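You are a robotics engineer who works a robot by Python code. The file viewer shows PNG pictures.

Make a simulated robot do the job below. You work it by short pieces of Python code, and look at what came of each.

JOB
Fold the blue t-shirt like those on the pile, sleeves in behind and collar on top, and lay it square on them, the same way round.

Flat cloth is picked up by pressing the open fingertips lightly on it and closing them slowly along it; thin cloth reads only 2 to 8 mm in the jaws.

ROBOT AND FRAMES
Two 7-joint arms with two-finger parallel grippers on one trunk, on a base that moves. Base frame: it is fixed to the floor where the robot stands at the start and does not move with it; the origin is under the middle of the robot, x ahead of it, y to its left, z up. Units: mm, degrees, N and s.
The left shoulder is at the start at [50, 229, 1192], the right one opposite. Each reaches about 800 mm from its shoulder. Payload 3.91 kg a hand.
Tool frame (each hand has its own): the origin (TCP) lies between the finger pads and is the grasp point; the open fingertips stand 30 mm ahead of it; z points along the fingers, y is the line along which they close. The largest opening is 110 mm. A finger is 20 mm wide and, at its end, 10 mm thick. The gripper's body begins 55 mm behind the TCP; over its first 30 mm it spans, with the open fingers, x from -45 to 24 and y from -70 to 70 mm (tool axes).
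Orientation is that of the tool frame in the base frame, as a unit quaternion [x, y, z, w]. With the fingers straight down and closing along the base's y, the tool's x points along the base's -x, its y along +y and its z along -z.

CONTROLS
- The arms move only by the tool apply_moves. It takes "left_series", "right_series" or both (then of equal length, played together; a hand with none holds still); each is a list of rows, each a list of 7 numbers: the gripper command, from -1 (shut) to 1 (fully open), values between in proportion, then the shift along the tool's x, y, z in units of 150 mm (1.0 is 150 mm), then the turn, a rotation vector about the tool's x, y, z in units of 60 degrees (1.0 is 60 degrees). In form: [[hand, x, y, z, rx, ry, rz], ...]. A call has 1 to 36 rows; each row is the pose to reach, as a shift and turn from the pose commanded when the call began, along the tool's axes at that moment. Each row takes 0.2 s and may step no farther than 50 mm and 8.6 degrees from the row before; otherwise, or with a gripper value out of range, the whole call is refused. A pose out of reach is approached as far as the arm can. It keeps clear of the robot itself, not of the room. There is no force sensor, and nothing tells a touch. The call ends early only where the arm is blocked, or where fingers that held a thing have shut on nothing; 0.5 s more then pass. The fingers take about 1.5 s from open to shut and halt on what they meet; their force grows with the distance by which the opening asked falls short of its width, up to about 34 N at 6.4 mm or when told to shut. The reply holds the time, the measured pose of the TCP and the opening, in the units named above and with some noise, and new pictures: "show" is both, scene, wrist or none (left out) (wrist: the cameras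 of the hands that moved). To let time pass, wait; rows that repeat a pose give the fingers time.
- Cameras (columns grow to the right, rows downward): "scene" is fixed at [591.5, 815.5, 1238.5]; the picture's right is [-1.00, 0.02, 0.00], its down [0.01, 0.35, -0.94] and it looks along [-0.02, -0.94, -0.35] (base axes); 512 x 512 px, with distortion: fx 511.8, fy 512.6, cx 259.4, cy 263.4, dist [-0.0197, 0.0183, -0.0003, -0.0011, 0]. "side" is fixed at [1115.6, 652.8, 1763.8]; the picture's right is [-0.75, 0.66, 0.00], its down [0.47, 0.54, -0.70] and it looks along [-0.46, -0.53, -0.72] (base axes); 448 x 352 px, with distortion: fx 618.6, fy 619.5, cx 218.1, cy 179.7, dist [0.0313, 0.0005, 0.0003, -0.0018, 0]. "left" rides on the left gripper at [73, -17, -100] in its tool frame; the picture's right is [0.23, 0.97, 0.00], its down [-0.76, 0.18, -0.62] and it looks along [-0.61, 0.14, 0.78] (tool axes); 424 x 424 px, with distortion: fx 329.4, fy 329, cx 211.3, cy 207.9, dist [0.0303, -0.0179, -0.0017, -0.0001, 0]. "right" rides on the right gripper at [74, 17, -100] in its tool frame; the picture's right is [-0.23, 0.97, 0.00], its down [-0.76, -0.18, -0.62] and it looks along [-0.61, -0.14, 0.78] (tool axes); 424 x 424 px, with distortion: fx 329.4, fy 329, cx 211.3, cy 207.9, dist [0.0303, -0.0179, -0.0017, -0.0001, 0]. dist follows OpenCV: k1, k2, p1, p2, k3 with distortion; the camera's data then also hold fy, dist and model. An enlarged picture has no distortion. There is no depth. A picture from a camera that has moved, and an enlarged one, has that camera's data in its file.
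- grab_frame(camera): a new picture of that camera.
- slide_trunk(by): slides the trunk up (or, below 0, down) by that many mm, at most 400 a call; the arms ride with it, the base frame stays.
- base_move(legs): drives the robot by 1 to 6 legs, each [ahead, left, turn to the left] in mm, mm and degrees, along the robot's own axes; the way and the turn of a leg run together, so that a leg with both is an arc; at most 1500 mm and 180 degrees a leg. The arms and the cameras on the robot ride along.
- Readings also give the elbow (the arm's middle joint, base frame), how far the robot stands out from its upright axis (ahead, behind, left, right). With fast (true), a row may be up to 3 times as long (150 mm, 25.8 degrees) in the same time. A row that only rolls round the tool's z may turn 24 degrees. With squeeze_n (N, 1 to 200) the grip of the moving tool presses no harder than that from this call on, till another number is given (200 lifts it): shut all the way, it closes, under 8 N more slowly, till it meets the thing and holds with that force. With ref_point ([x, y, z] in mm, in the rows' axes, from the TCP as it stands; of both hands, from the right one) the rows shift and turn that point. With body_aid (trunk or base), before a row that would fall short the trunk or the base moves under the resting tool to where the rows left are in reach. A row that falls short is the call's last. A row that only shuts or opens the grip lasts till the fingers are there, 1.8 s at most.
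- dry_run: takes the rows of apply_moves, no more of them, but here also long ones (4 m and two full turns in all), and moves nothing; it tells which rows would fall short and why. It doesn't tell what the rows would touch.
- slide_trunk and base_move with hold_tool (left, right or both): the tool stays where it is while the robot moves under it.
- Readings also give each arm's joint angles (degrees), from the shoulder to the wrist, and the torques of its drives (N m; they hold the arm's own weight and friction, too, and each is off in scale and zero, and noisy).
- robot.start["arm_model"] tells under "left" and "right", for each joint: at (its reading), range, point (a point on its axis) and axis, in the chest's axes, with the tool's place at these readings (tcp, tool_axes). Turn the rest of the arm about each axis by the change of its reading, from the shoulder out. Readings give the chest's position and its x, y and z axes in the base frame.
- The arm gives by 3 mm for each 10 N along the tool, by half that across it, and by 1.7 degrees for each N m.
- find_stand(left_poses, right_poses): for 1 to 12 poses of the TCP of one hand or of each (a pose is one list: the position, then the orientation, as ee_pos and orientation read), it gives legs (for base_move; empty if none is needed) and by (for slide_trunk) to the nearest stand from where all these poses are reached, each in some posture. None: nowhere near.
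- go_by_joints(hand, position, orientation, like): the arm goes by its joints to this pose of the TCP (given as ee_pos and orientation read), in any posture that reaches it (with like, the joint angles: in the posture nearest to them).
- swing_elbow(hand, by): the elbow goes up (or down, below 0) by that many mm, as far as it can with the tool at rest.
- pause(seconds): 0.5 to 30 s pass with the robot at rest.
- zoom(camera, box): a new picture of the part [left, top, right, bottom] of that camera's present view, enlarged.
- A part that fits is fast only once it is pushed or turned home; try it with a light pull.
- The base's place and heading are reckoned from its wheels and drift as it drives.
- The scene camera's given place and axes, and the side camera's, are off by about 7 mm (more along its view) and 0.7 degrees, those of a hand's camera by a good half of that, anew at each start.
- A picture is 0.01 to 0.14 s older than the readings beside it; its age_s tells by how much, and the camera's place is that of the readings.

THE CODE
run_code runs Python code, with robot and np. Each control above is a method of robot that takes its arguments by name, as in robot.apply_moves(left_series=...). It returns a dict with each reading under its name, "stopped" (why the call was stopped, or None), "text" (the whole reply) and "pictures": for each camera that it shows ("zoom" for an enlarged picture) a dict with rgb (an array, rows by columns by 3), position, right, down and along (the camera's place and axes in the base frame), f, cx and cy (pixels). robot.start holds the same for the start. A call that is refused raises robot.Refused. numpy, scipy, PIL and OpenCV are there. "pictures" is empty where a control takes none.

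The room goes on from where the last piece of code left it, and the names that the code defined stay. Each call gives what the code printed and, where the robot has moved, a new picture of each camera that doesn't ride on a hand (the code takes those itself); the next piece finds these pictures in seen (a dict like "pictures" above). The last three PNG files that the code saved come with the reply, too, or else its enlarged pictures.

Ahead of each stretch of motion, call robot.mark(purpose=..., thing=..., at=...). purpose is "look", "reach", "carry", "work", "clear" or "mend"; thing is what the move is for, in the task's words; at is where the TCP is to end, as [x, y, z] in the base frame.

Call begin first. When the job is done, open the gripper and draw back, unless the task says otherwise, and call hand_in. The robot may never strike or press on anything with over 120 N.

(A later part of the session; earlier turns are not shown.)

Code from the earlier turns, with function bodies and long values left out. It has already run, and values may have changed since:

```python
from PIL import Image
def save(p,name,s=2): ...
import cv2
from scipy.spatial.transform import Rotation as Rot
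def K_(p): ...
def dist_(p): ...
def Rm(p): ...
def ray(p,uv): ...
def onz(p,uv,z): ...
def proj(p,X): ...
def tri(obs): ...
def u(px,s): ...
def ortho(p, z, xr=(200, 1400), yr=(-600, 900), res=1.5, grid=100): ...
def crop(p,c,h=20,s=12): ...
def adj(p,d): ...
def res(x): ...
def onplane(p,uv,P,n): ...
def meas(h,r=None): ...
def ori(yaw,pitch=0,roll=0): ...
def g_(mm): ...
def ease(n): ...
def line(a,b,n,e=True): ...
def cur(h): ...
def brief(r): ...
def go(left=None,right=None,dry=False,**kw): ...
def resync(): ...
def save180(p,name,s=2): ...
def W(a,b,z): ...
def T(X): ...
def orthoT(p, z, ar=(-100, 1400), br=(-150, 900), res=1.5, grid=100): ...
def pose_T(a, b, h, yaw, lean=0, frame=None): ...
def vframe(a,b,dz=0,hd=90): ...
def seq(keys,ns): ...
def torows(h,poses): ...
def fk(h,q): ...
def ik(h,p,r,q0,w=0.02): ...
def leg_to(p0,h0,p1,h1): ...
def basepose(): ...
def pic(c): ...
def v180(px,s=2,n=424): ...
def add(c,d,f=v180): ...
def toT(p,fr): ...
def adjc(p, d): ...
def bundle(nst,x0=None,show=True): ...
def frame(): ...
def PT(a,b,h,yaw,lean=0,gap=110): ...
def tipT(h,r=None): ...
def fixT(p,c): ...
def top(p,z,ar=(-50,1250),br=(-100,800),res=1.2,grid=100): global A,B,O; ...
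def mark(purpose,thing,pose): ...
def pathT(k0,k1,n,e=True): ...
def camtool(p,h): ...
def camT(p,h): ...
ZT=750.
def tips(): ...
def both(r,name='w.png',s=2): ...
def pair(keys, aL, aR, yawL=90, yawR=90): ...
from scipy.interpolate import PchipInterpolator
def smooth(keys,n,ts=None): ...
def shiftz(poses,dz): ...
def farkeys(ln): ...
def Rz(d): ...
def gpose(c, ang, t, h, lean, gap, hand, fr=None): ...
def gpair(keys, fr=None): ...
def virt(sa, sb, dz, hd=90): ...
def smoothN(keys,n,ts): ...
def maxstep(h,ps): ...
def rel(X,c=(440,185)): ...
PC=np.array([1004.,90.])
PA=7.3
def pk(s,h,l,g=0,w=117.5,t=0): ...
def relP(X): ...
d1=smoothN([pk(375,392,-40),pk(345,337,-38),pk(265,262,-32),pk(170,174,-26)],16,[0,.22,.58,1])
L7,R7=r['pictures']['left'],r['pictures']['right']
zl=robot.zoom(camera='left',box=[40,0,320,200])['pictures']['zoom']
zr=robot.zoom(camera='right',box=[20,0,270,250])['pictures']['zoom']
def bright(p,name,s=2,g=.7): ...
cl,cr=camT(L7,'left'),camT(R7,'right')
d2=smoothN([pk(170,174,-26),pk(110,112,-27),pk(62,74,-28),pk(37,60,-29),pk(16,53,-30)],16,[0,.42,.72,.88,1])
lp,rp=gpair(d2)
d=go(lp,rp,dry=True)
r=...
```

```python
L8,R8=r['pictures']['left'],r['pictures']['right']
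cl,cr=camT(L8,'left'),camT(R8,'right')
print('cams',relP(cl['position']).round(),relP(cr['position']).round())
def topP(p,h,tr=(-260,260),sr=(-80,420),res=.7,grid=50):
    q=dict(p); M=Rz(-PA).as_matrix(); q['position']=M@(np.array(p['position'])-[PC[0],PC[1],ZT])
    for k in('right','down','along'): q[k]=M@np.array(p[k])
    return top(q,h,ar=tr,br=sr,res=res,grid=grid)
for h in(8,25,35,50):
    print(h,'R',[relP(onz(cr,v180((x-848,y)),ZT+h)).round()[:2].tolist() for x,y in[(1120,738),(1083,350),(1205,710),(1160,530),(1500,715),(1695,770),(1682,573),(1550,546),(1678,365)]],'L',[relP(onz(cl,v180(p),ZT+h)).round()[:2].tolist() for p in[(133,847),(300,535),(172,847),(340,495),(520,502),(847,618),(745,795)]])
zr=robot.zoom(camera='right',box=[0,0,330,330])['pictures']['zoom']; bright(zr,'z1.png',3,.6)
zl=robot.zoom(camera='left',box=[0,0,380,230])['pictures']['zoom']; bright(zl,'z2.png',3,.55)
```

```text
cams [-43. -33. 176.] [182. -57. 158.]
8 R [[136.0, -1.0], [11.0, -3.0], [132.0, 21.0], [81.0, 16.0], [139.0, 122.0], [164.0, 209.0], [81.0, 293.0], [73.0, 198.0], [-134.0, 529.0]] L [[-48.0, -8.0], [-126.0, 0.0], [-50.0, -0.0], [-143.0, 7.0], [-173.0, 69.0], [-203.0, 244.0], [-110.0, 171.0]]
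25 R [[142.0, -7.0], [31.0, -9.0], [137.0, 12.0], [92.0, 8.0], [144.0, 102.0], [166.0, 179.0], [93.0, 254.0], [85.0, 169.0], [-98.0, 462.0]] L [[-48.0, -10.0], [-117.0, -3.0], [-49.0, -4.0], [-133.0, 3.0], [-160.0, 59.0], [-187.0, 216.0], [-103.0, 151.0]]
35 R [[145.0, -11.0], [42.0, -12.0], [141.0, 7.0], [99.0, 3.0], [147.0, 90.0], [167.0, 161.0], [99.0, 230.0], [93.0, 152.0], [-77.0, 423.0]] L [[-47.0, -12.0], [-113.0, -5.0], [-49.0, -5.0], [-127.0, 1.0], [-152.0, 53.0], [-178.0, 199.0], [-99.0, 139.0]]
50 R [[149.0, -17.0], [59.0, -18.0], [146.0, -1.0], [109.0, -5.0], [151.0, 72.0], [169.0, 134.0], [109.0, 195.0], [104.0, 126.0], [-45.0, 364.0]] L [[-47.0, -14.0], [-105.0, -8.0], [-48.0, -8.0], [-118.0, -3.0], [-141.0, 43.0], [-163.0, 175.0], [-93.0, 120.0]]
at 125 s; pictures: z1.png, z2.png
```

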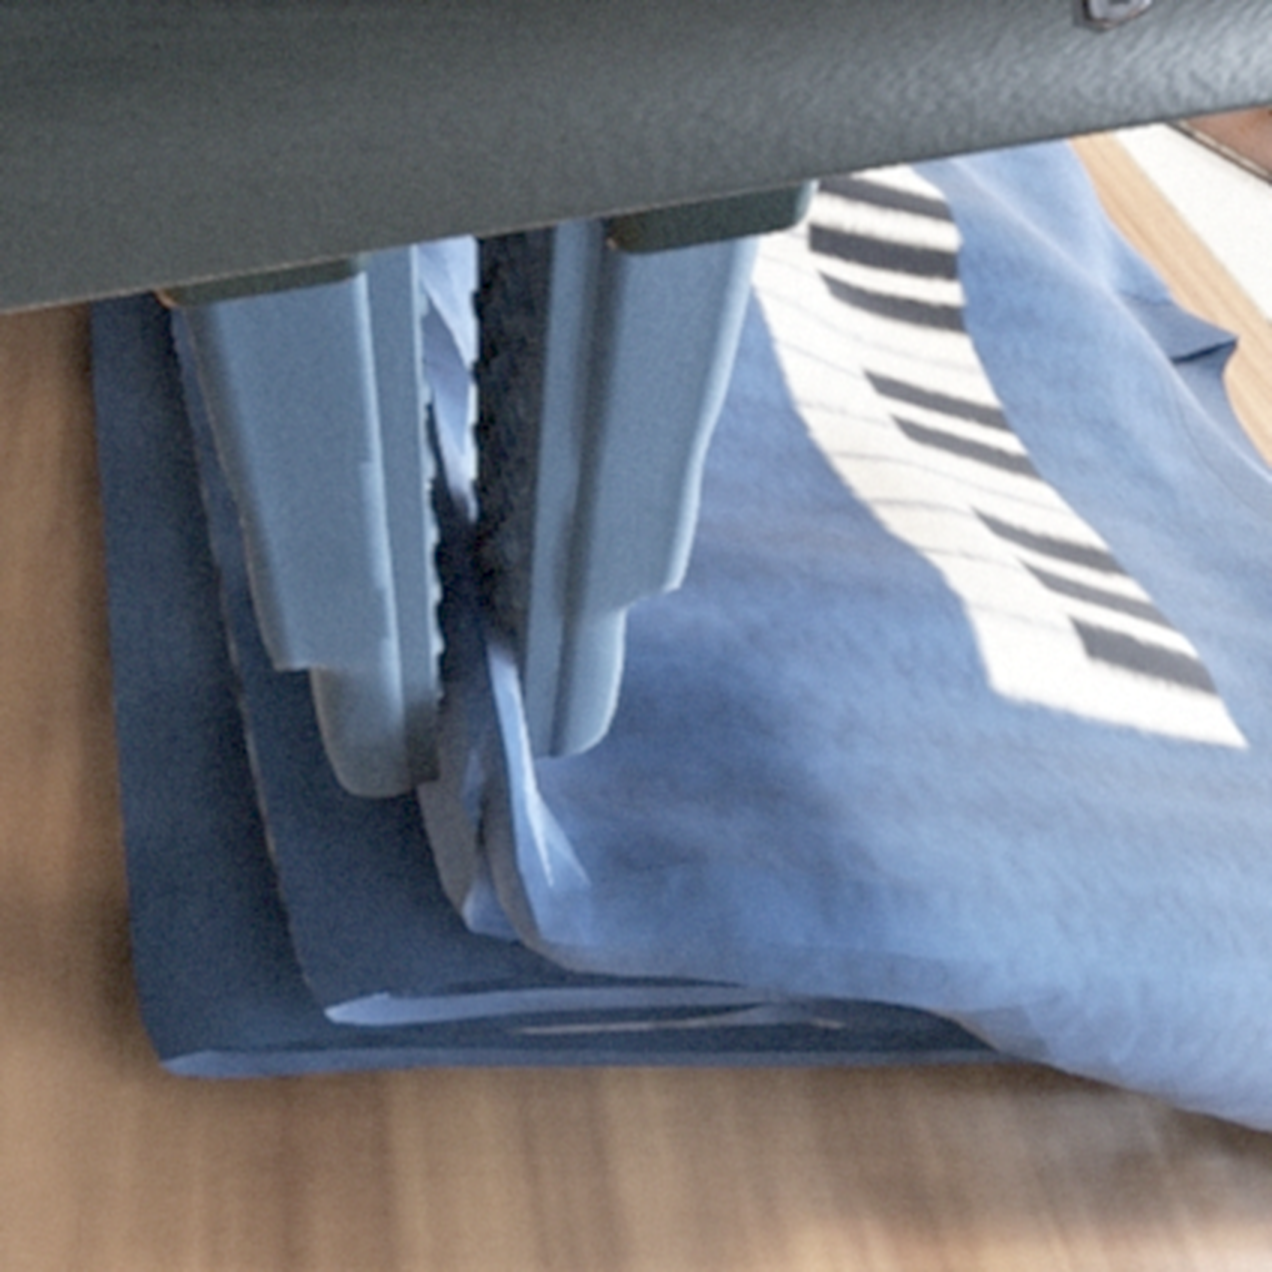

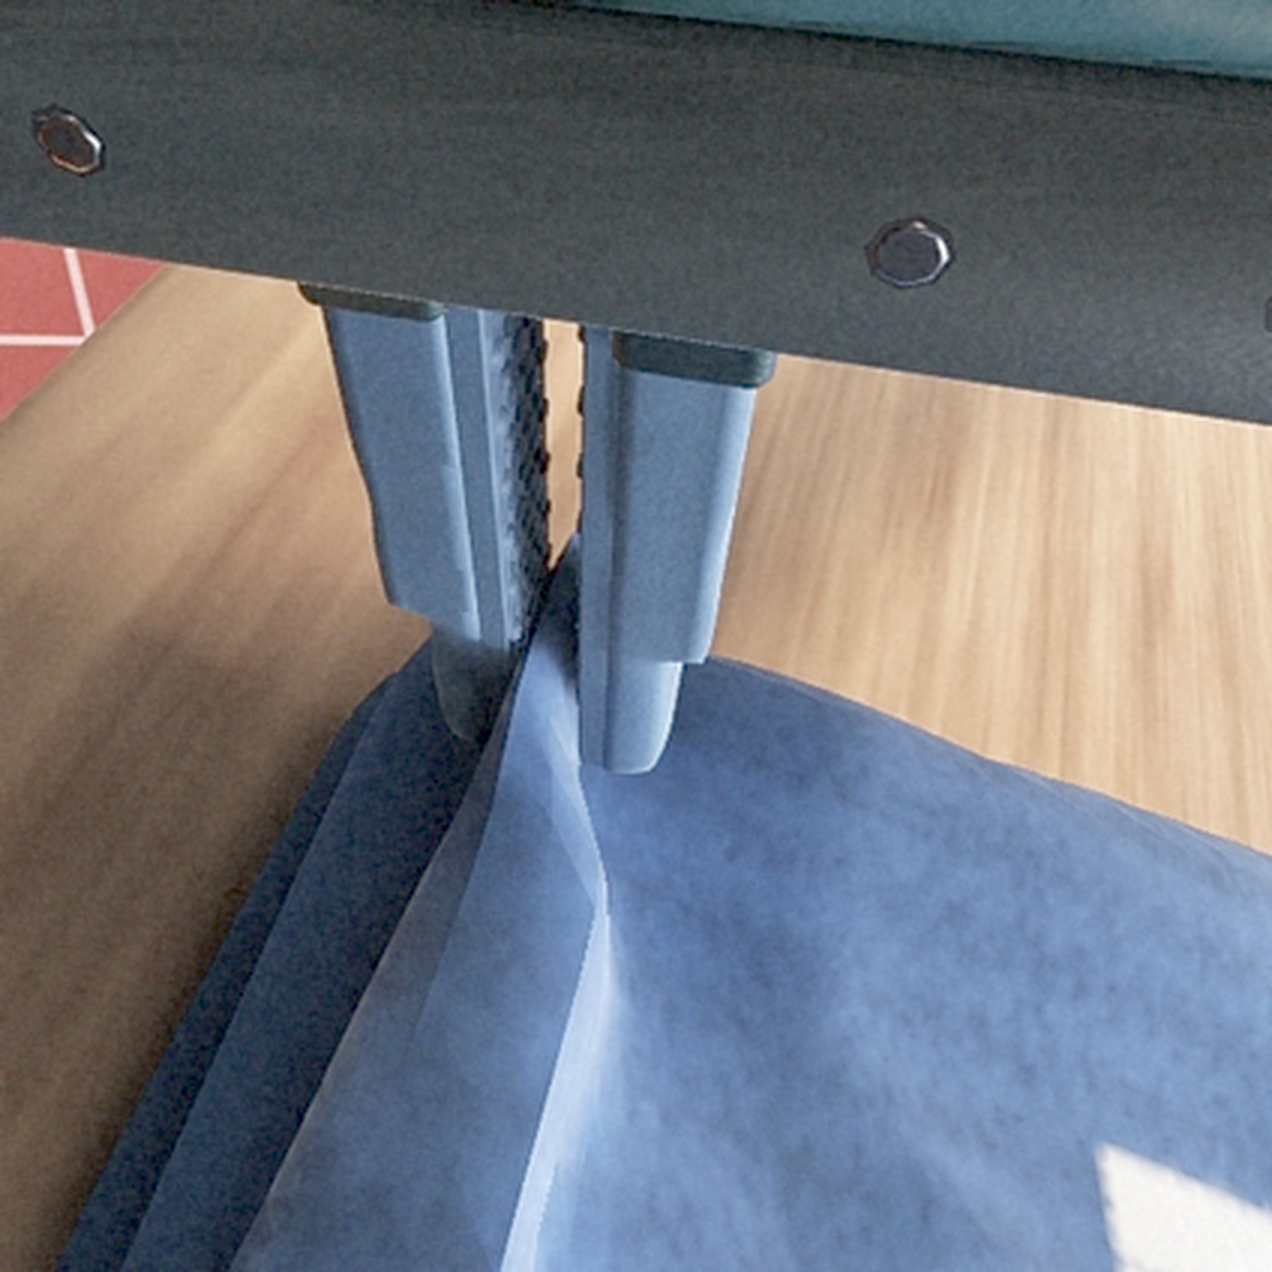

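```python
import time,os,shutil,importlib.util
print(os.cpu_count(), [ (c,bool(shutil.which(c))) for c in('gcc','cc','clang','g++')], importlib.util.find_spec('numba') is not None)
Image.fromarray(np.hstack([topP(cl,45),topP(cr,42)])).save('o.png')
```

```text
2 [('gcc', False), ('cc', False), ('clang', False), ('g++', False)] False
at 125 s; pictures: o.png
```

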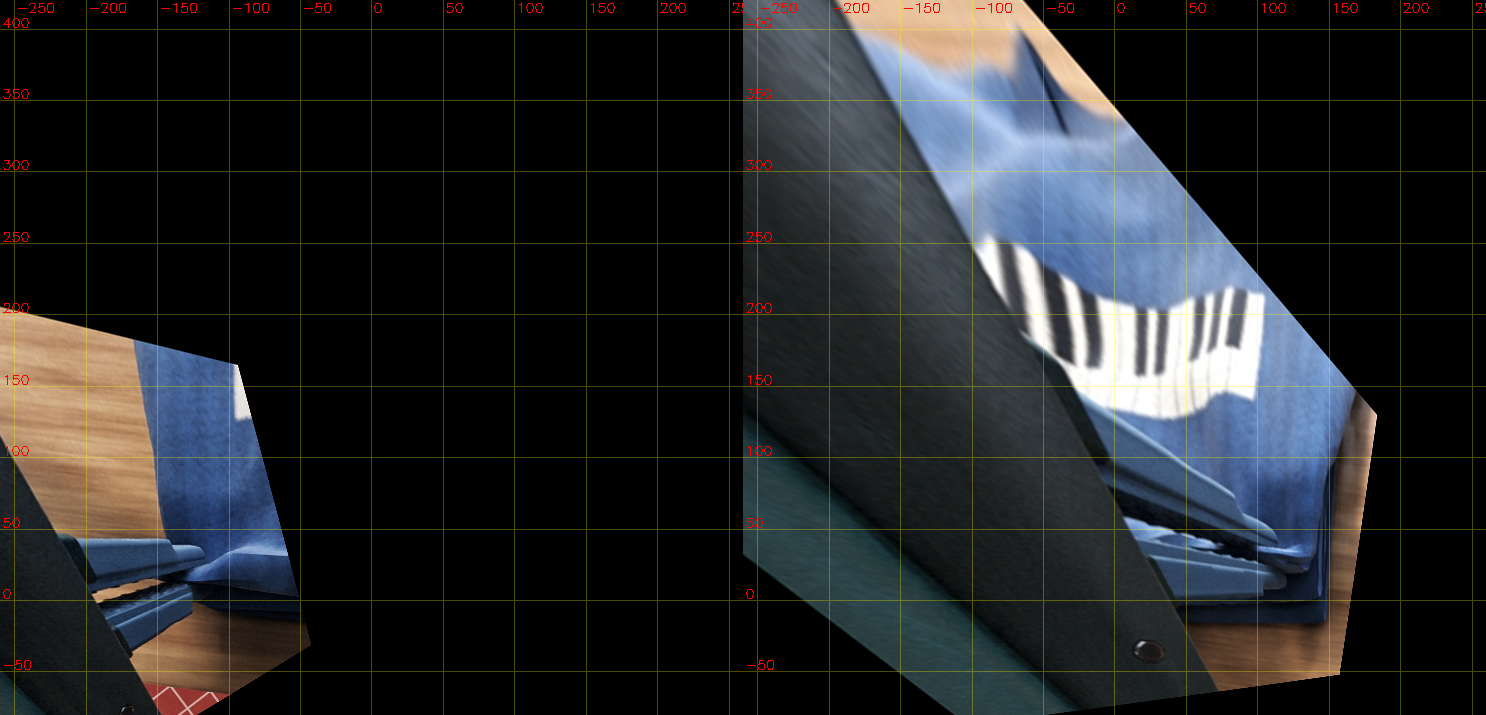

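```python
import scipy.sparse as sp
from scipy.spatial import cKDTree
from matplotlib.path import Path as _P
```

```text
Traceback (most recent call last):
  File "code51", line 4, in <module>
    from matplotlib.path import Path as _P
ModuleNotFoundError: No module named 'matplotlib'
at 125 s; pictures: none, as the robot has not moved
```

```python
import scipy.sparse as sp
from scipy.spatial import cKDTree
class Cloth:
    def __init__(s,Lg=24,hh=15.33):
        poly=np.array([(-340,0),(-348,50),(-368,80),(-308,212),(-195,382),(-58,296),(-76,252),(335,252)],np.float32)
        poly=np.vstack([poly,poly[::-1][:-1]*[1,-1]]).astype(np.float32)
        I=np.arange(-24,23);J=np.arange(-25,26); idx=-np.ones((len(I),len(J)),int); uv=[]
        for i,a in enumerate(I):
            for j,b in enumerate(J):
                if cv2.pointPolygonTest(poly,(float(a*hh),float(b*hh)),True)>-4: idx[i,j]=len(uv); uv.append((a*hh,b*hh))
        uv=np.array(uv); tr=[]
        for i in range(len(I)-1):
            for j in range(len(J)-1):
                q=[idx[i,j],idx[i+1,j],idx[i+1,j+1],idx[i,j+1]]; ok=[k for k in q if k>=0]
                if len(ok)==4: tr+=[q[:3],[q[0],q[2],q[3]]] if (i+j)%2 else [[q[0],q[1],q[3]],q[1:]]
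                elif len(ok)==3: tr.append(ok)
        s.uv=uv;s.tr=np.array(tr);n=s.n=len(uv);s.h=hh
        e=np.unique(np.sort(np.vstack([s.tr[:,[0,1]],s.tr[:,[1,2]],s.tr[:,[0,2]]]),1),axis=0)
        s.l0=np.linalg.norm(uv[e[:,0]]-uv[e[:,1]],axis=1); s.k=np.where(s.l0>hh*1.2,.25,1.)*(12000/hh)**2
        s.E=sp.csr_matrix((np.tile([1.,-1],len(e)),(np.repeat(np.arange(len(e)),2),e.ravel())),shape=(len(e),n)); s.Et=s.E.T.tocsr()
        R=[];C=[];V=[];m=0
        for i in range(len(I)):
            for j in range(len(J)):
                for st,w in[([(0,0),(1,0),(2,0)],[1,-2,1]),([(0,0),(0,1),(0,2)],[1,-2,1]),([(0,0),(1,0),(0,1),(1,1)],np.array([1,-1,-1,1])*2**.5)]:
                    if all(i+a<len(I) and j+b<len(J) and idx[i+a,j+b]>=0 for a,b in st):
                        R+=[m]*len(st);C+=[idx[i+a,j+b] for a,b in st];V+=list(w);m+=1
        Dm=sp.csr_matrix((V,(R,C)),shape=(m,n),dtype=float); s.Kb=(Dm.T@Dm*(9810*Lg**3/hh**4)).tocsr()
        s.tuv=uv[s.tr].mean(1); s.v=np.zeros((n,3)); s.pin=np.zeros(0,int); s.th=4.; s.mu=.7; s.box=None
    def hang(s,z0):
        u_,v_=s.uv.T; av=abs(v_); fl=av>139
        t=np.where(fl,np.sign(v_)*(276-av),v_); d=np.where(fl,np.where(v_>0,5.,np.where(av>200,10,np.minimum(10,5+(av-150)/10))),0)
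        y=-np.sign(u_)*(13-d)*np.clip(abs(u_)/(2*s.h),0,1)**.5
        s.x=np.c_[t,y,z0+25-abs(u_)*.99-d]
    def contacts(s):
        X=s.x;Tn=X[s.tr];c=Tn.mean(1)
        M=cKDTree(X).sparse_distance_matrix(cKDTree(c),s.h*.85+1,output_type='ndarray'); i,j=M['i'],M['j']
        k=np.linalg.norm(s.uv[i]-s.tuv[j],axis=1)>s.h*1.3; i,j=i[k],j[k]
        a=Tn[j,0];e1=Tn[j,1]-a;e2=Tn[j,2]-a;p=X[i]-a; dot=lambda a,b:np.einsum('ij,ij->i',a,b)
        d11,d12,d22,p1,p2=dot(e1,e1),dot(e1,e2),dot(e2,e2),dot(p,e1),dot(p,e2); den=d11*d22-d12**2+1e-9
        b1=(d22*p1-d12*p2)/den;b2=(d11*p2-d12*p1)/den; w=np.c_[1-b1-b2,b1,b2]; k=w.min(1)>-.12
        i,j,w=i[k],j[k],np.clip(w[k],0,None); w/=w.sum(1)[:,None]
        dv=X[i]-np.einsum('ij,ijk->ik',w,Tn[j]); dn=np.linalg.norm(dv,axis=1)+1e-9; k=dn<s.th+2.5
        i,j,w,dv,dn=i[k],j[k],w[k],dv[k],dn[k]; m=len(i)
        s.N=dv/dn[:,None]; s.C=sp.csr_matrix((np.c_[np.ones(m),-w].ravel(),np.c_[i,s.tr[j]].ravel(),np.arange(0,4*m+1,4)),shape=(m,s.n)); s.Ct=s.C.T.tocsr()
    def run(s,T_,pinpos,damp=2.5,dt=5e-4):
        dot=lambda a,b:np.einsum('ij,ij->i',a,b); ns=int(T_/dt)
        for it in range(ns):
            if it%8==0:
                s.contacts(); pv=(pinpos(min((it+8)/ns,1))-s.x[s.pin])/(8*dt) if len(s.pin) else 0
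            x,v=s.x,s.v
            d=s.E@x;l=np.sqrt(dot(d,d))+1e-9;st=l-s.l0; dl=dot(s.E@v,d)/l
            f=-(s.Et@(d*((s.k*st*np.where(st<0,.25,1)+40*dl)/l)[:,None]))-s.Kb@(x+.002*v); f[:,2]-=9810
            if len(s.N):
                rv=s.C@v;vn=dot(rv,s.N);pen=s.th-dot(s.C@x,s.N); fn=np.clip(2.5e5*pen-80*vn,0,None)*(pen>0)
                vt=rv-vn[:,None]*s.N;sv=np.sqrt(dot(vt,vt))+1e-6
                f+=s.Ct@(s.N*fn[:,None]-vt*(np.minimum(s.mu*fn/sv,250))[:,None])
            for N_,pen,mu in s.ground(x):
                vn=dot(v,N_);fn=np.clip(5e5*pen-300*vn,0,None)*(pen>0);vt=v-vn[:,None]*N_;sv=np.sqrt(dot(vt,vt))+1e-6
                f+=N_*fn[:,None]-vt*np.minimum(mu*fn/sv,900)[:,None]
            v+=dt*(f-damp*v); v[s.pin]=pv; x+=dt*v
    def ground(s,x):
        if not hasattr(s,'up'): s.up=np.tile([0,0,1.],(s.n,1))
        out=[]
        if x[:,2].min()<3: out.append((s.up,2-x[:,2],.45))
        if s.box and x[:,2].min()<40:
            q=x-np.clip(x,[-128,12,-50],[128,318,22]);dn=np.sqrt(np.einsum('ij,ij->i',q,q))+1e-9; out.append((q/dn[:,None],14-dn,.7))
        return out
    def draw(s,ax=(0,1),dep=2,sg=1,org=(260,420),size=(520,480)):
        im=np.full((size[1],size[0],3),235,np.uint8); Tn=s.x[s.tr]; o=np.argsort(sg*Tn[:,:,dep].mean(1))
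        nn=np.cross(Tn[:,1]-Tn[:,0],Tn[:,2]-Tn[:,0]);nn/=np.linalg.norm(nn,axis=1)[:,None]+1e-9
        for k in o:
            uu,vv=s.tuv[k]; col=np.array((220,90,60) if abs(vv)>235 and uu<-50 else (90,190,110) if abs(vv)>138 else (80,130,220) if uu<0 else (150,150,170))
            cv2.fillConvexPoly(im,np.c_[org[0]+Tn[k,:,ax[0]],org[1]-Tn[k,:,ax[1]]].astype(np.int32),tuple(int(c) for c in col*(.35+.65*abs(nn[k,dep])**2)))
        for tt in(-140,140):
            if ax[0]==0: cv2.line(im,(org[0]+tt,0),(org[0]+tt,size[1]),(0,0,0),1)
        return im
    def widths(s):
        o=[]
        for lo,hi in[(-330,-270),(-200,-140),(-60,0),(140,200),(280,340)]:
            k=(s.uv[:,0]>lo)&(s.uv[:,0]<=hi); o.append((int(s.x[k,0].min()),int(s.x[k,0].max())))
        return o
def hangtest(tp,Lg=24):
    c=Cloth(Lg);c.hang(400); c.pin=np.where((abs(abs(c.x[:,0])-tp)<13)&(abs(c.uv[:,0])<20))[0]; P0=c.x[c.pin].copy(); P1=P0*[1.008,.7,1]
    c.mu=.3; c.run(.4,lambda t:P0+(P1-P0)*t,damp=15); c.run(1.6,lambda t:P1,damp=4); c.mu=.7; return c
t0=time.time(); sims={}
for tp in(115,70,54):
    sims[tp]=c=hangtest(tp); print(tp,c.n,c.widths(),time.time()-t0)
Image.fromarray(np.vstack([np.hstack([c.draw((0,2),1,1,org=(260,470)) for c in sims.values()]),np.hstack([c.draw((0,1),2,-1,org=(260,120),size=(520,240)) for c in sims.values()])])).save('o.png')
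```

```text
115 1625 [(-184, 183), (-163, 162), (-138, 138), (-144, 142), (-152, 149)] 4.139409065246582
70 1625 [(-141, 141), (-136, 136), (-136, 136), (-125, 125), (-120, 118)] 8.848785877227783
54 1625 [(-129, 130), (-128, 129), (-136, 136), (-119, 119), (-108, 108)] 13.28295612335205
at 125 s; pictures: o.png
```

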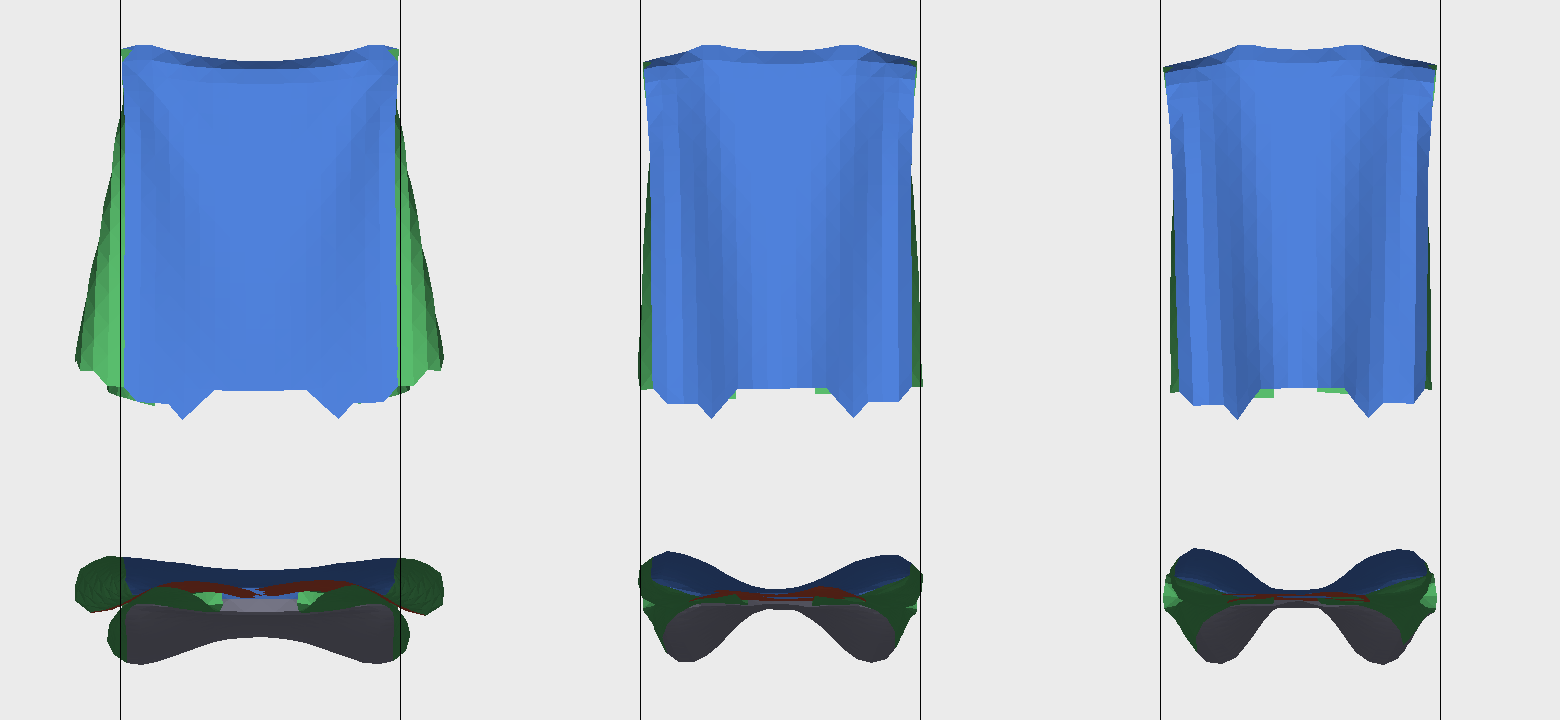

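```python
import copy
def Rx(l): return Rot.from_euler('x',-l,degrees=True).as_matrix()
def attach(c,pose): c.loc=(c.x[c.pin]-[0,pose[0],pose[1]])@Rx(pose[2]); c.pose=np.array(pose,float)
def move(c,keys,T_,ts=None,sq=1,damp=2.5):
    keys=np.vstack([c.pose,keys]); ts=ts if ts is not None else np.linspace(0,1,len(keys)); f=PchipInterpolator(ts,keys)
    def pp(t):
        e=t*t*(3-2*t)*.6+.4*t; k=f(e); return (c.loc*[1,1+(sq-1)*t,1])@Rx(k[2]).T+[0,k[0],k[1]]
    c.run(T_,pp,damp=damp); c.pose=keys[-1].copy(); c.loc=c.loc*[1,sq,1]
def snap(c): return np.vstack([c.draw((0,1),2,1,org=(240,430),size=(480,470)),c.draw((1,2),0,1,org=(40,250),size=(480,260))])
def laid(tp):
    c=copy.deepcopy(sims[tp]); c.x[:,1]+=375; c.x[:,2]-=6; c.box=True; attach(c,(375,394,0)); return c
t0=time.time(); ims=[]
c=laid(115); move(c,[(375,394,-40)],.8); move(c,[(345,339,-38),(265,264,-32),(170,176,-26)],3.2,[0,.22,.58,1]); ims.append(snap(c))
move(c,[(110,114,-27),(62,76,-28),(37,62,-29),(16,55,-30)],3.2,[0,.42,.72,.88,1]); ims.append(snap(c)); print(c.widths(),time.time()-t0); NOW=copy.deepcopy(c)
c=laid(54); move(c,[(375,394,-40)],.8); move(c,[(345,339,-38),(265,264,-32),(170,176,-26)],3.2,[0,.22,.58,1]); ims.append(snap(c))
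move(c,[(110,114,-27),(62,76,-28),(37,62,-29),(16,55,-30)],3.2,[0,.42,.72,.88,1]); c.pin=np.zeros(0,int); c.run(.8,None); ims.append(snap(c)); print(c.widths(),time.time()-t0)
Image.fromarray(np.hstack(ims)).save('o.png')
```

```text
[(-210, 212), (-179, 181), (-138, 138), (-166, 163), (-190, 189)] 16.505073308944702
[(-151, 152), (-144, 144), (-137, 136), (-135, 139), (-134, 140)] 38.718870401382446
at 125 s; pictures: o.png
```

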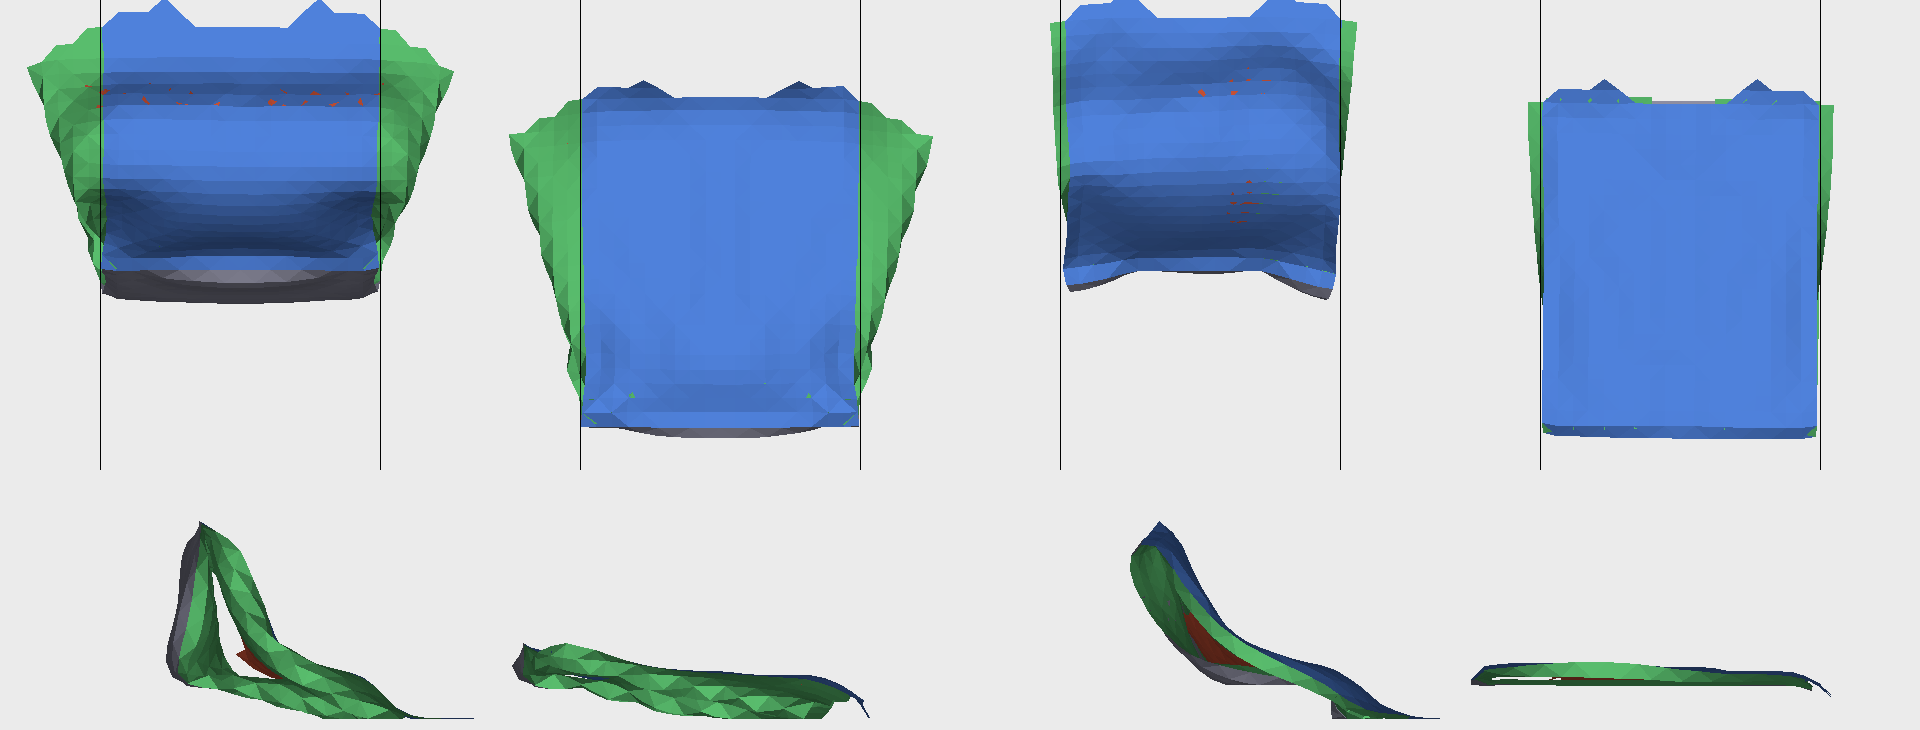

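```python
def handR(side,lean,pitch):
    # columns: across the finger (t), closing direction, along the fingers; in pile axes
    M=Rot.from_euler('x',-lean,degrees=True).as_matrix()@Rot.from_euler('y',side*pitch,degrees=True).as_matrix()
    return M@np.diag([1,1,-1.])
_g0=Cloth.ground
def ground2(s,x):
    out=_g0(s,x)
    for hd in getattr(s,'H',{}).values():
        if hd['idx'] is not None: continue
        t,ss,h,l,p,g=hd['k']; M=handR(hd['side'],l,p); q=(x-[t,ss,h])@M
        sg=np.sign(q[:,1]); q2=q.copy(); q2[:,1]=abs(q[:,1])
        d=q2-np.clip(q2,[-7,g/2+3,-85],[7,g/2+7,-3]); dn=np.sqrt(np.einsum('ij,ij->i',d,d))+1e-9; d[:,1]*=sg
        out.append(((d/dn[:,None])@M.T,5.5-dn,.9*hd.get('mu',1)))
    return out
Cloth.ground=ground2
def setpins(c): c.pin=np.concatenate([hd['idx'] for hd in c.H.values() if hd['idx'] is not None]+[np.zeros(0,int)])
def grab(c,side,idx=None):
    hd=c.H[side]; t,ss,h,l,p,g=hd['k']; q=(c.x-[t,ss,h])@handR(side,l,p)
    if idx is None: idx=np.where((abs(q[:,0])<11)&(abs(q[:,1])<g/2+3)&(q[:,2]<1)&(q[:,2]>-85))[0]
    hd['idx']=idx; hd['loc']=q[idx]; setpins(c); return idx
def drop(c,side): c.H[side]['idx']=None; setpins(c)
def mv(c,keys,T_,ts=None,sq={},damp=2.5):
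    F={sd:PchipInterpolator(ts if ts is not None else np.linspace(0,1,len(k)+1),np.vstack([c.H[sd]['k'],k])) for sd,k in keys.items()}
    def pp(t):
        e=t*t*(3-2*t)*.6+.4*t; o=[np.zeros((0,3))]
        for sd,hd in c.H.items():
            if sd in F: hd['k']=F[sd](e)
            if hd['idx'] is not None: k=hd['k']; o.append((hd['loc']*[1,1+(sq.get(sd,1)-1)*t,1])@handR(sd,k[3],k[4]).T+k[:3])
        return np.vstack(o)
    if len(c.pin): c.run(T_,pp,damp=damp)
    else:
        n=max(1,int(T_/.008))
        for i in range(n): pp((i+1)/n); c.run(.00801,None,damp=damp)
    for sd in sq: c.H[sd]['loc']=c.H[sd]['loc']*[1,sq[sd],1]
def sym(ks): return {sd:[(sd*k[0],)+tuple(k[1:]) for k in ks] for sd in(-1,1)}
def snap2(c):
    im=snap(c)
    for sd,hd in c.H.items():
        t,ss,h,l,p,g=hd['k'];M=handR(sd,l,p)
        for y in(-g/2-5,g/2+5):
            a,b=[np.array([t,ss,h])+M@[0,y,z] for z in(0,-85)]
            cv2.line(im,(int(240+a[0]),int(430-a[1])),(int(240+b[0]),int(430-b[1])),(200,0,0),2); cv2.line(im,(int(40+a[1]),int(720-a[2])),(int(40+b[1]),int(720-b[2])),(200,0,0),2)
    return im
def start():
    c=copy.deepcopy(NOW); old=c.pin.copy(); c.H={sd:dict(side=sd,k=np.array([sd*117,16,55,-30,0,7.]),idx=None) for sd in(-1,1)}
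    for sd in(-1,1): grab(c,sd,old[np.sign(c.x[old,0])==sd])
    return c
def regrip(tp,up=(50,95),deep=(80,60),ln=-42,op=44):
    c=start(); ims=[]; mv(c,sym([(117,*up,ln,0,7)]),1.0)
    for sd in(1,-1):
        drop(c,sd); mv(c,{sd:[(sd*115,up[0]+(deep[0]-up[0])*.3,up[1]+(deep[1]-up[1])*.3,ln,2,op*.7),(sd*108,*deep,ln,6,op),(sd*tp,*deep,ln,16,op)]},2.0,[0,.2,.5,1]); ims.append(snap2(c))
        mv(c,{sd:[(sd*tp,*deep,ln,16,27)]},.4); idx=grab(c,sd); print('caught',sd,sorted(set(map(tuple,c.uv[idx].round().astype(int).tolist()))))
        mv(c,{sd:[(sd*tp,*deep,ln,16,8)]},.3,sq={sd:.8})
    return c,ims
t0=time.time(); c,ims=regrip(55); RG=copy.deepcopy(c)
mv(c,sym([(56,200,190,-42,16,8),(56,325,345,-42,16,8)]),3); mv(c,{},1.0); print('hang',c.widths(),c.x[:,2].min()); HG=copy.deepcopy(c); ims.append(np.vstack([c.draw((0,2),1,1,org=(240,440),size=(480,470)),c.draw((0,1),2,-1,org=(240,450),size=(480,260))]))
mv(c,sym([(56,300,305,-42,16,8),(56,180,175,-42,16,8),(56,85,80,-42,16,8),(56,52,60,-42,16,8)]),5,[0,.13,.55,.88,1])
drop(c,1);drop(c,-1); mv(c,sym([(56,50,62,-42,16,30),(66,5,105,-42,16,36),(75,-20,150,-35,16,40)]),2); mv(c,{},.4); print('laid',c.widths(),c.x[:,1].min(),c.x[:,1].max(),time.time()-t0); ims.append(snap2(c))
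Image.fromarray(np.hstack(ims)).save('o.png')
```

```text
caught 1 [(-61, 92), (-46, 77), (-46, 92), (-46, 107), (-31, 92), (-31, 107), (-15, 107), (-15, 123), (-15, 184), (-15, 199), (0, 107), (0, 123), (0, 138), (0, 153), (0, 169), (0, 184), (0, 199), (15, 169)]
caught -1 [(-46, -46), (-46, -31), (-31, -46), (-15, -61), (-15, -46), (0, -61)]
hang [(-177, 177), (-147, 150), (-88, 101), (-144, 126), (-196, 149)] 1.8928514624279427
laid [(-190, 250), (-158, 207), (-96, 135), (-166, 161), (-217, 193)] -31.728273646728418 362.6594659566797 44.595887899398804
at 125 s; pictures: o.png
```

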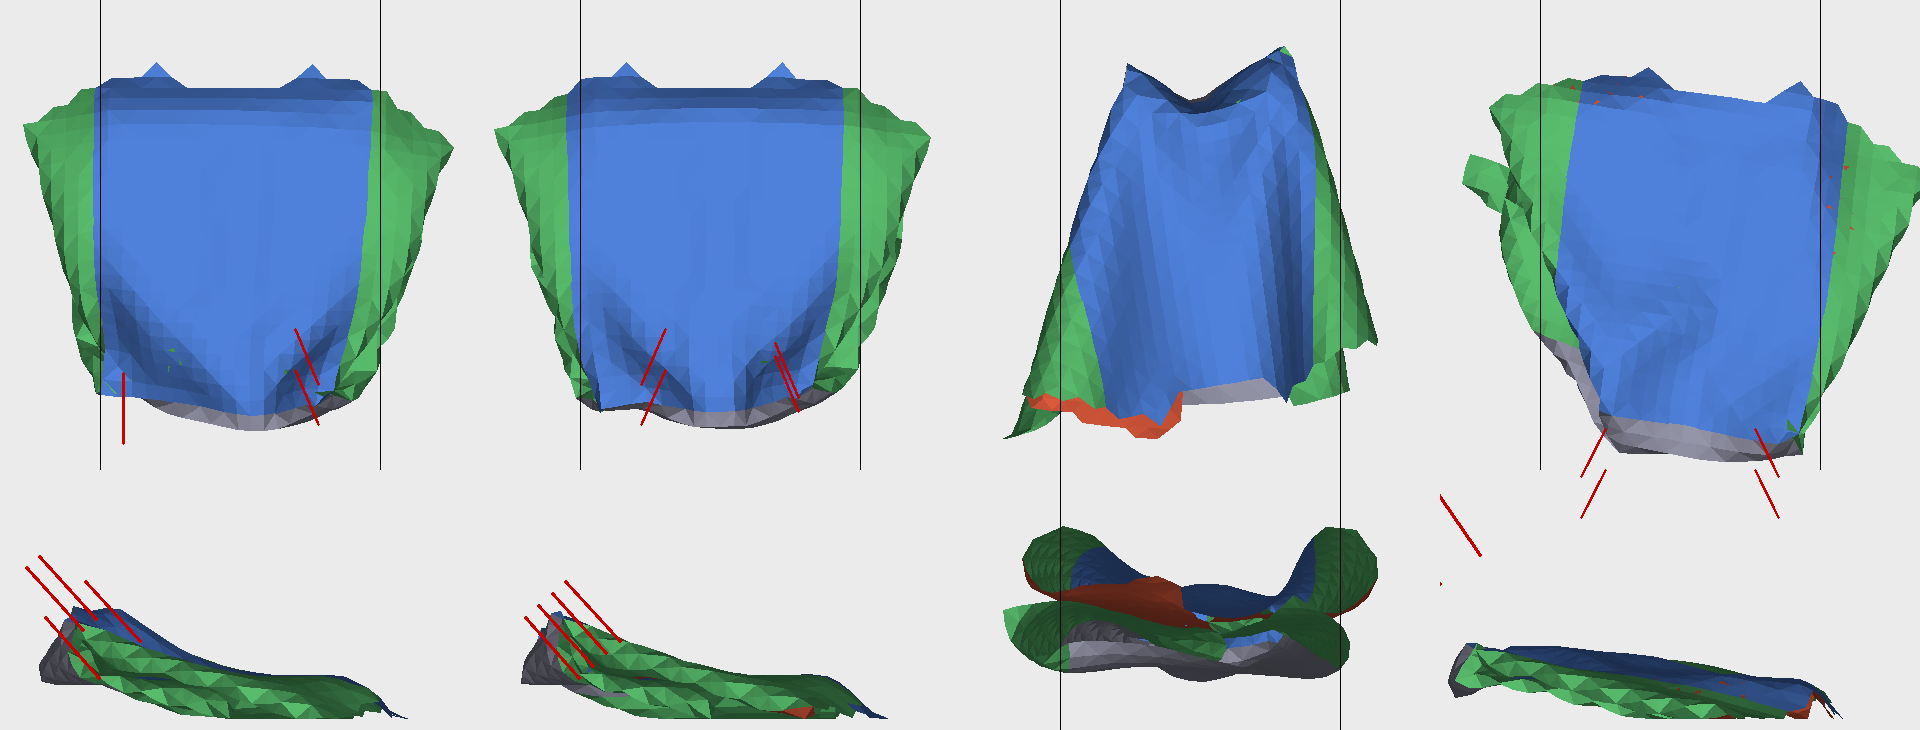

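```python
def hangpic(c): return np.vstack([c.draw((0,2),1,1,org=(240,440),size=(480,470)),c.draw((0,1),2,-1,org=(240,450),size=(480,260))])
t0=time.time()
c=start(); mv(c,sym([(117,170,190,-30,0,7),(117,330,394,-30,0,7)]),2.5); mv(c,{},.5); UP=copy.deepcopy(c); print(c.widths())
ims=[];HV={}
for nm,tp,p in[('A',117,40),('B',60,15),('C',80,0),('D',42,25)]:
    c=copy.deepcopy(UP); mv(c,sym([(tp,330,410,-30,p,7)]),1.5); mv(c,{},1.); HV[nm]=c; ims.append(hangpic(c)); print(nm,c.widths(),c.x[:,2].min().round(),time.time()-t0)
Image.fromarray(np.hstack(ims)).save('o.png')
```

```text
[(-186, 185), (-164, 164), (-138, 138), (-144, 143), (-155, 152)]
A [(-190, 191), (-167, 168), (-148, 148), (-143, 143), (-149, 148)] 66.0 10.701085805892944
B [(-147, 147), (-115, 115), (-86, 86), (-95, 93), (-109, 105)] 67.0 15.119657516479492
C [(-167, 166), (-136, 135), (-102, 103), (-118, 117), (-131, 128)] 64.0 19.381699562072754
D [(-126, 126), (-95, 95), (-71, 71), (-79, 77), (-94, 90)] 69.0 23.829760313034058
at 125 s; pictures: o.png
```

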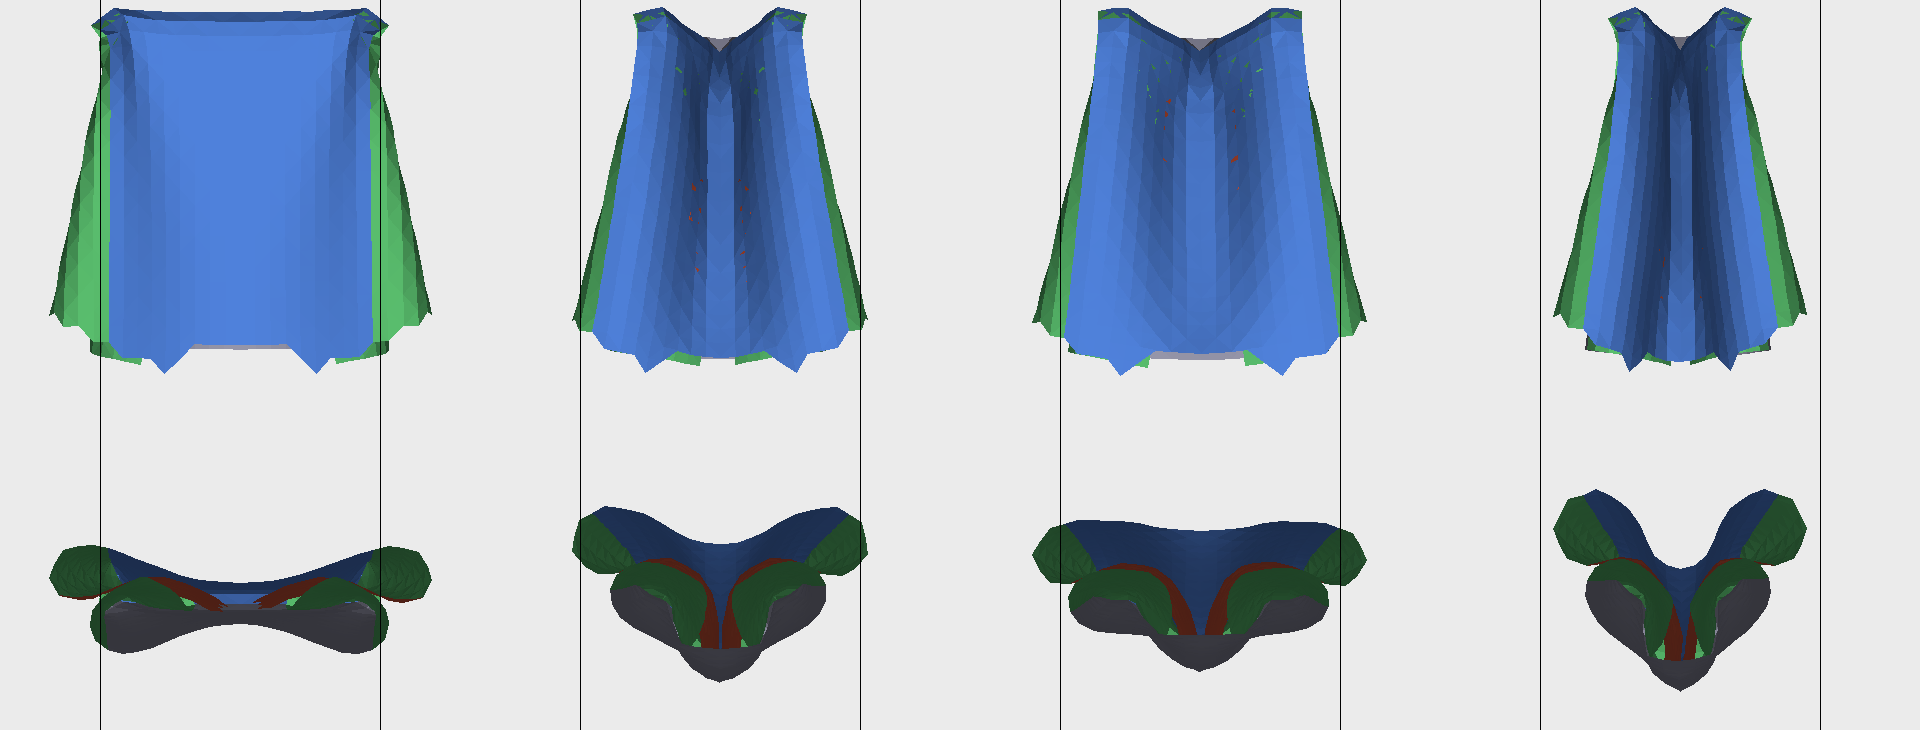

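```python
t0=time.time()
c=start(); drop(c,1);drop(c,-1); c.H={}; c.run(.8,None); REL=copy.deepcopy(c)
for s0 in(20,40,60,80):
    k=abs(c.x[:,1]-s0)<9; o=[]
    for nm,m in[('collar flap',(c.uv[:,0]<=0)&(c.uv[:,1]>139)),('hem flap',(c.uv[:,0]>0)&(c.uv[:,1]>139))]:
        if (k&m).any(): o.append((nm,int(c.x[k&m,0].min()),int(c.x[k&m,0].max())))
    print(s0,o)
def test(tp,s0,src=None,lay=True):
    c=copy.deepcopy(src or REL); c.H={sd:dict(side=sd,k=np.array([sd*tp,s0,48,-90,0,8.]),idx=None) for sd in(-1,1)}
    for sd in(-1,1): grab(c,sd,np.where((abs(c.x[:,0]-sd*tp)<12)&(c.x[:,1]<s0+4)&(c.x[:,1]>s0-32))[0])
    mv(c,sym([(tp,s0+30,90,-60,0,8),(tp,200,220,-35,0,8),(tp,360,410-s0,-30,0,8)]),2.5,sq={1:.6,-1:.6}); mv(c,{},1.); a=hangpic(c); print(tp,s0,'hang',c.widths())
    mv(c,sym([(tp,335,350-s0,-30,0,8),(tp,190,190,-35,0,8),(tp,s0+35,85,-40,0,8),(tp,s0,58,-45,0,8)]),4,[0,.15,.55,.88,1]); drop(c,1);drop(c,-1);c.H={}; c.run(.6,None); print('   laid',c.widths(),time.time()-t0)
    return a,snap(c)
ims=[]
for tp,s0 in[(72,55),(60,45)]: ims+=test(tp,s0)
Image.fromarray(np.hstack(ims)).resize((1440,548)).save('o.png')
```

```text
20 [('collar flap', 88, 135), ('hem flap', 68, 137)]
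40 [('collar flap', 62, 148), ('hem flap', 42, 151)]
60 [('collar flap', 57, 150), ('hem flap', 57, 152)]
80 [('collar flap', 65, 154), ('hem flap', 64, 153)]
72 55 hang [(-160, 164), (-153, 155), (-136, 138), (-119, 121), (-114, 117)]
   laid [(-204, 206), (-181, 183), (-147, 149), (-180, 179), (-177, 173)] 21.652220010757446
60 45 hang [(-145, 134), (-138, 133), (-120, 119), (-93, 90), (-87, 82)]
   laid [(-193, 192), (-176, 175), (-148, 145), (-165, 164), (-135, 126)] 40.414594411849976
at 125 s; pictures: o.png
```

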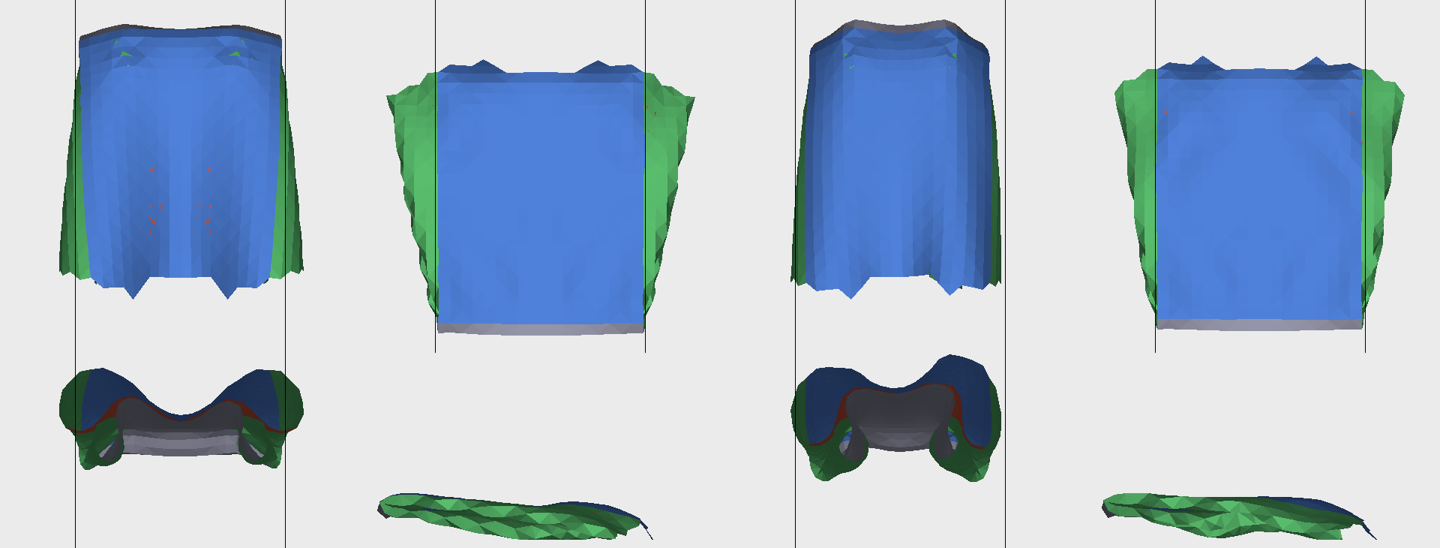

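```python
def snapS(c):
    a=c.draw((1,0),2,1,org=(400,220),size=(800,440)); b=c.draw((1,2),0,1,org=(400,230),size=(800,240))
    for tt in(-140,140): cv2.line(a,(0,220+tt),(800,220+tt),(0,0,0),1)
    return np.vstack([a,b])
def ontable(src):
    c=copy.deepcopy(src); c.box=None; y0=c.H[1]['k'][1]; c.x[:,1]-=y0
    for hd in c.H.values(): hd['k'][1]-=y0
    mv(c,sym([(117,0,370,0,0,7)]),1.0); return c
t0=time.time(); TB=ontable(UP); ims=[]; TE={}
for nm,path in[('straight',[(0,200),(0,100),(0,8)]),('seesaw',[(-45,310),(15,255),(-15,200),(0,120),(0,8)])]:
    c=copy.deepcopy(TB); mv(c,sym([(117,y,h,0,0,7) for y,h in path[:-2]]),2.5); ims.append(snapS(c)); mv(c,sym([(117,y,h,0,0,7) for y,h in path[-2:]]),2.5); ims.append(snapS(c)); TE[nm]=c; print(nm,c.widths(),c.x[:,1].min(),c.x[:,1].max(),time.time()-t0)
Image.fromarray(np.vstack([np.hstack(ims[:2]),np.hstack(ims[2:])])).resize((1200,1020)).save('o.png')
```

```text
straight [(-202, 186), (-144, 189), (-138, 137), (-174, 160), (-186, 146)] -116.02749293712436 143.66160148257953 12.200363636016846
seesaw [(-206, 203), (-167, 168), (-137, 138), (-155, 150), (-152, 153)] -131.94684669290788 127.01057900003029 22.54298448562622
at 125 s; pictures: o.png
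```

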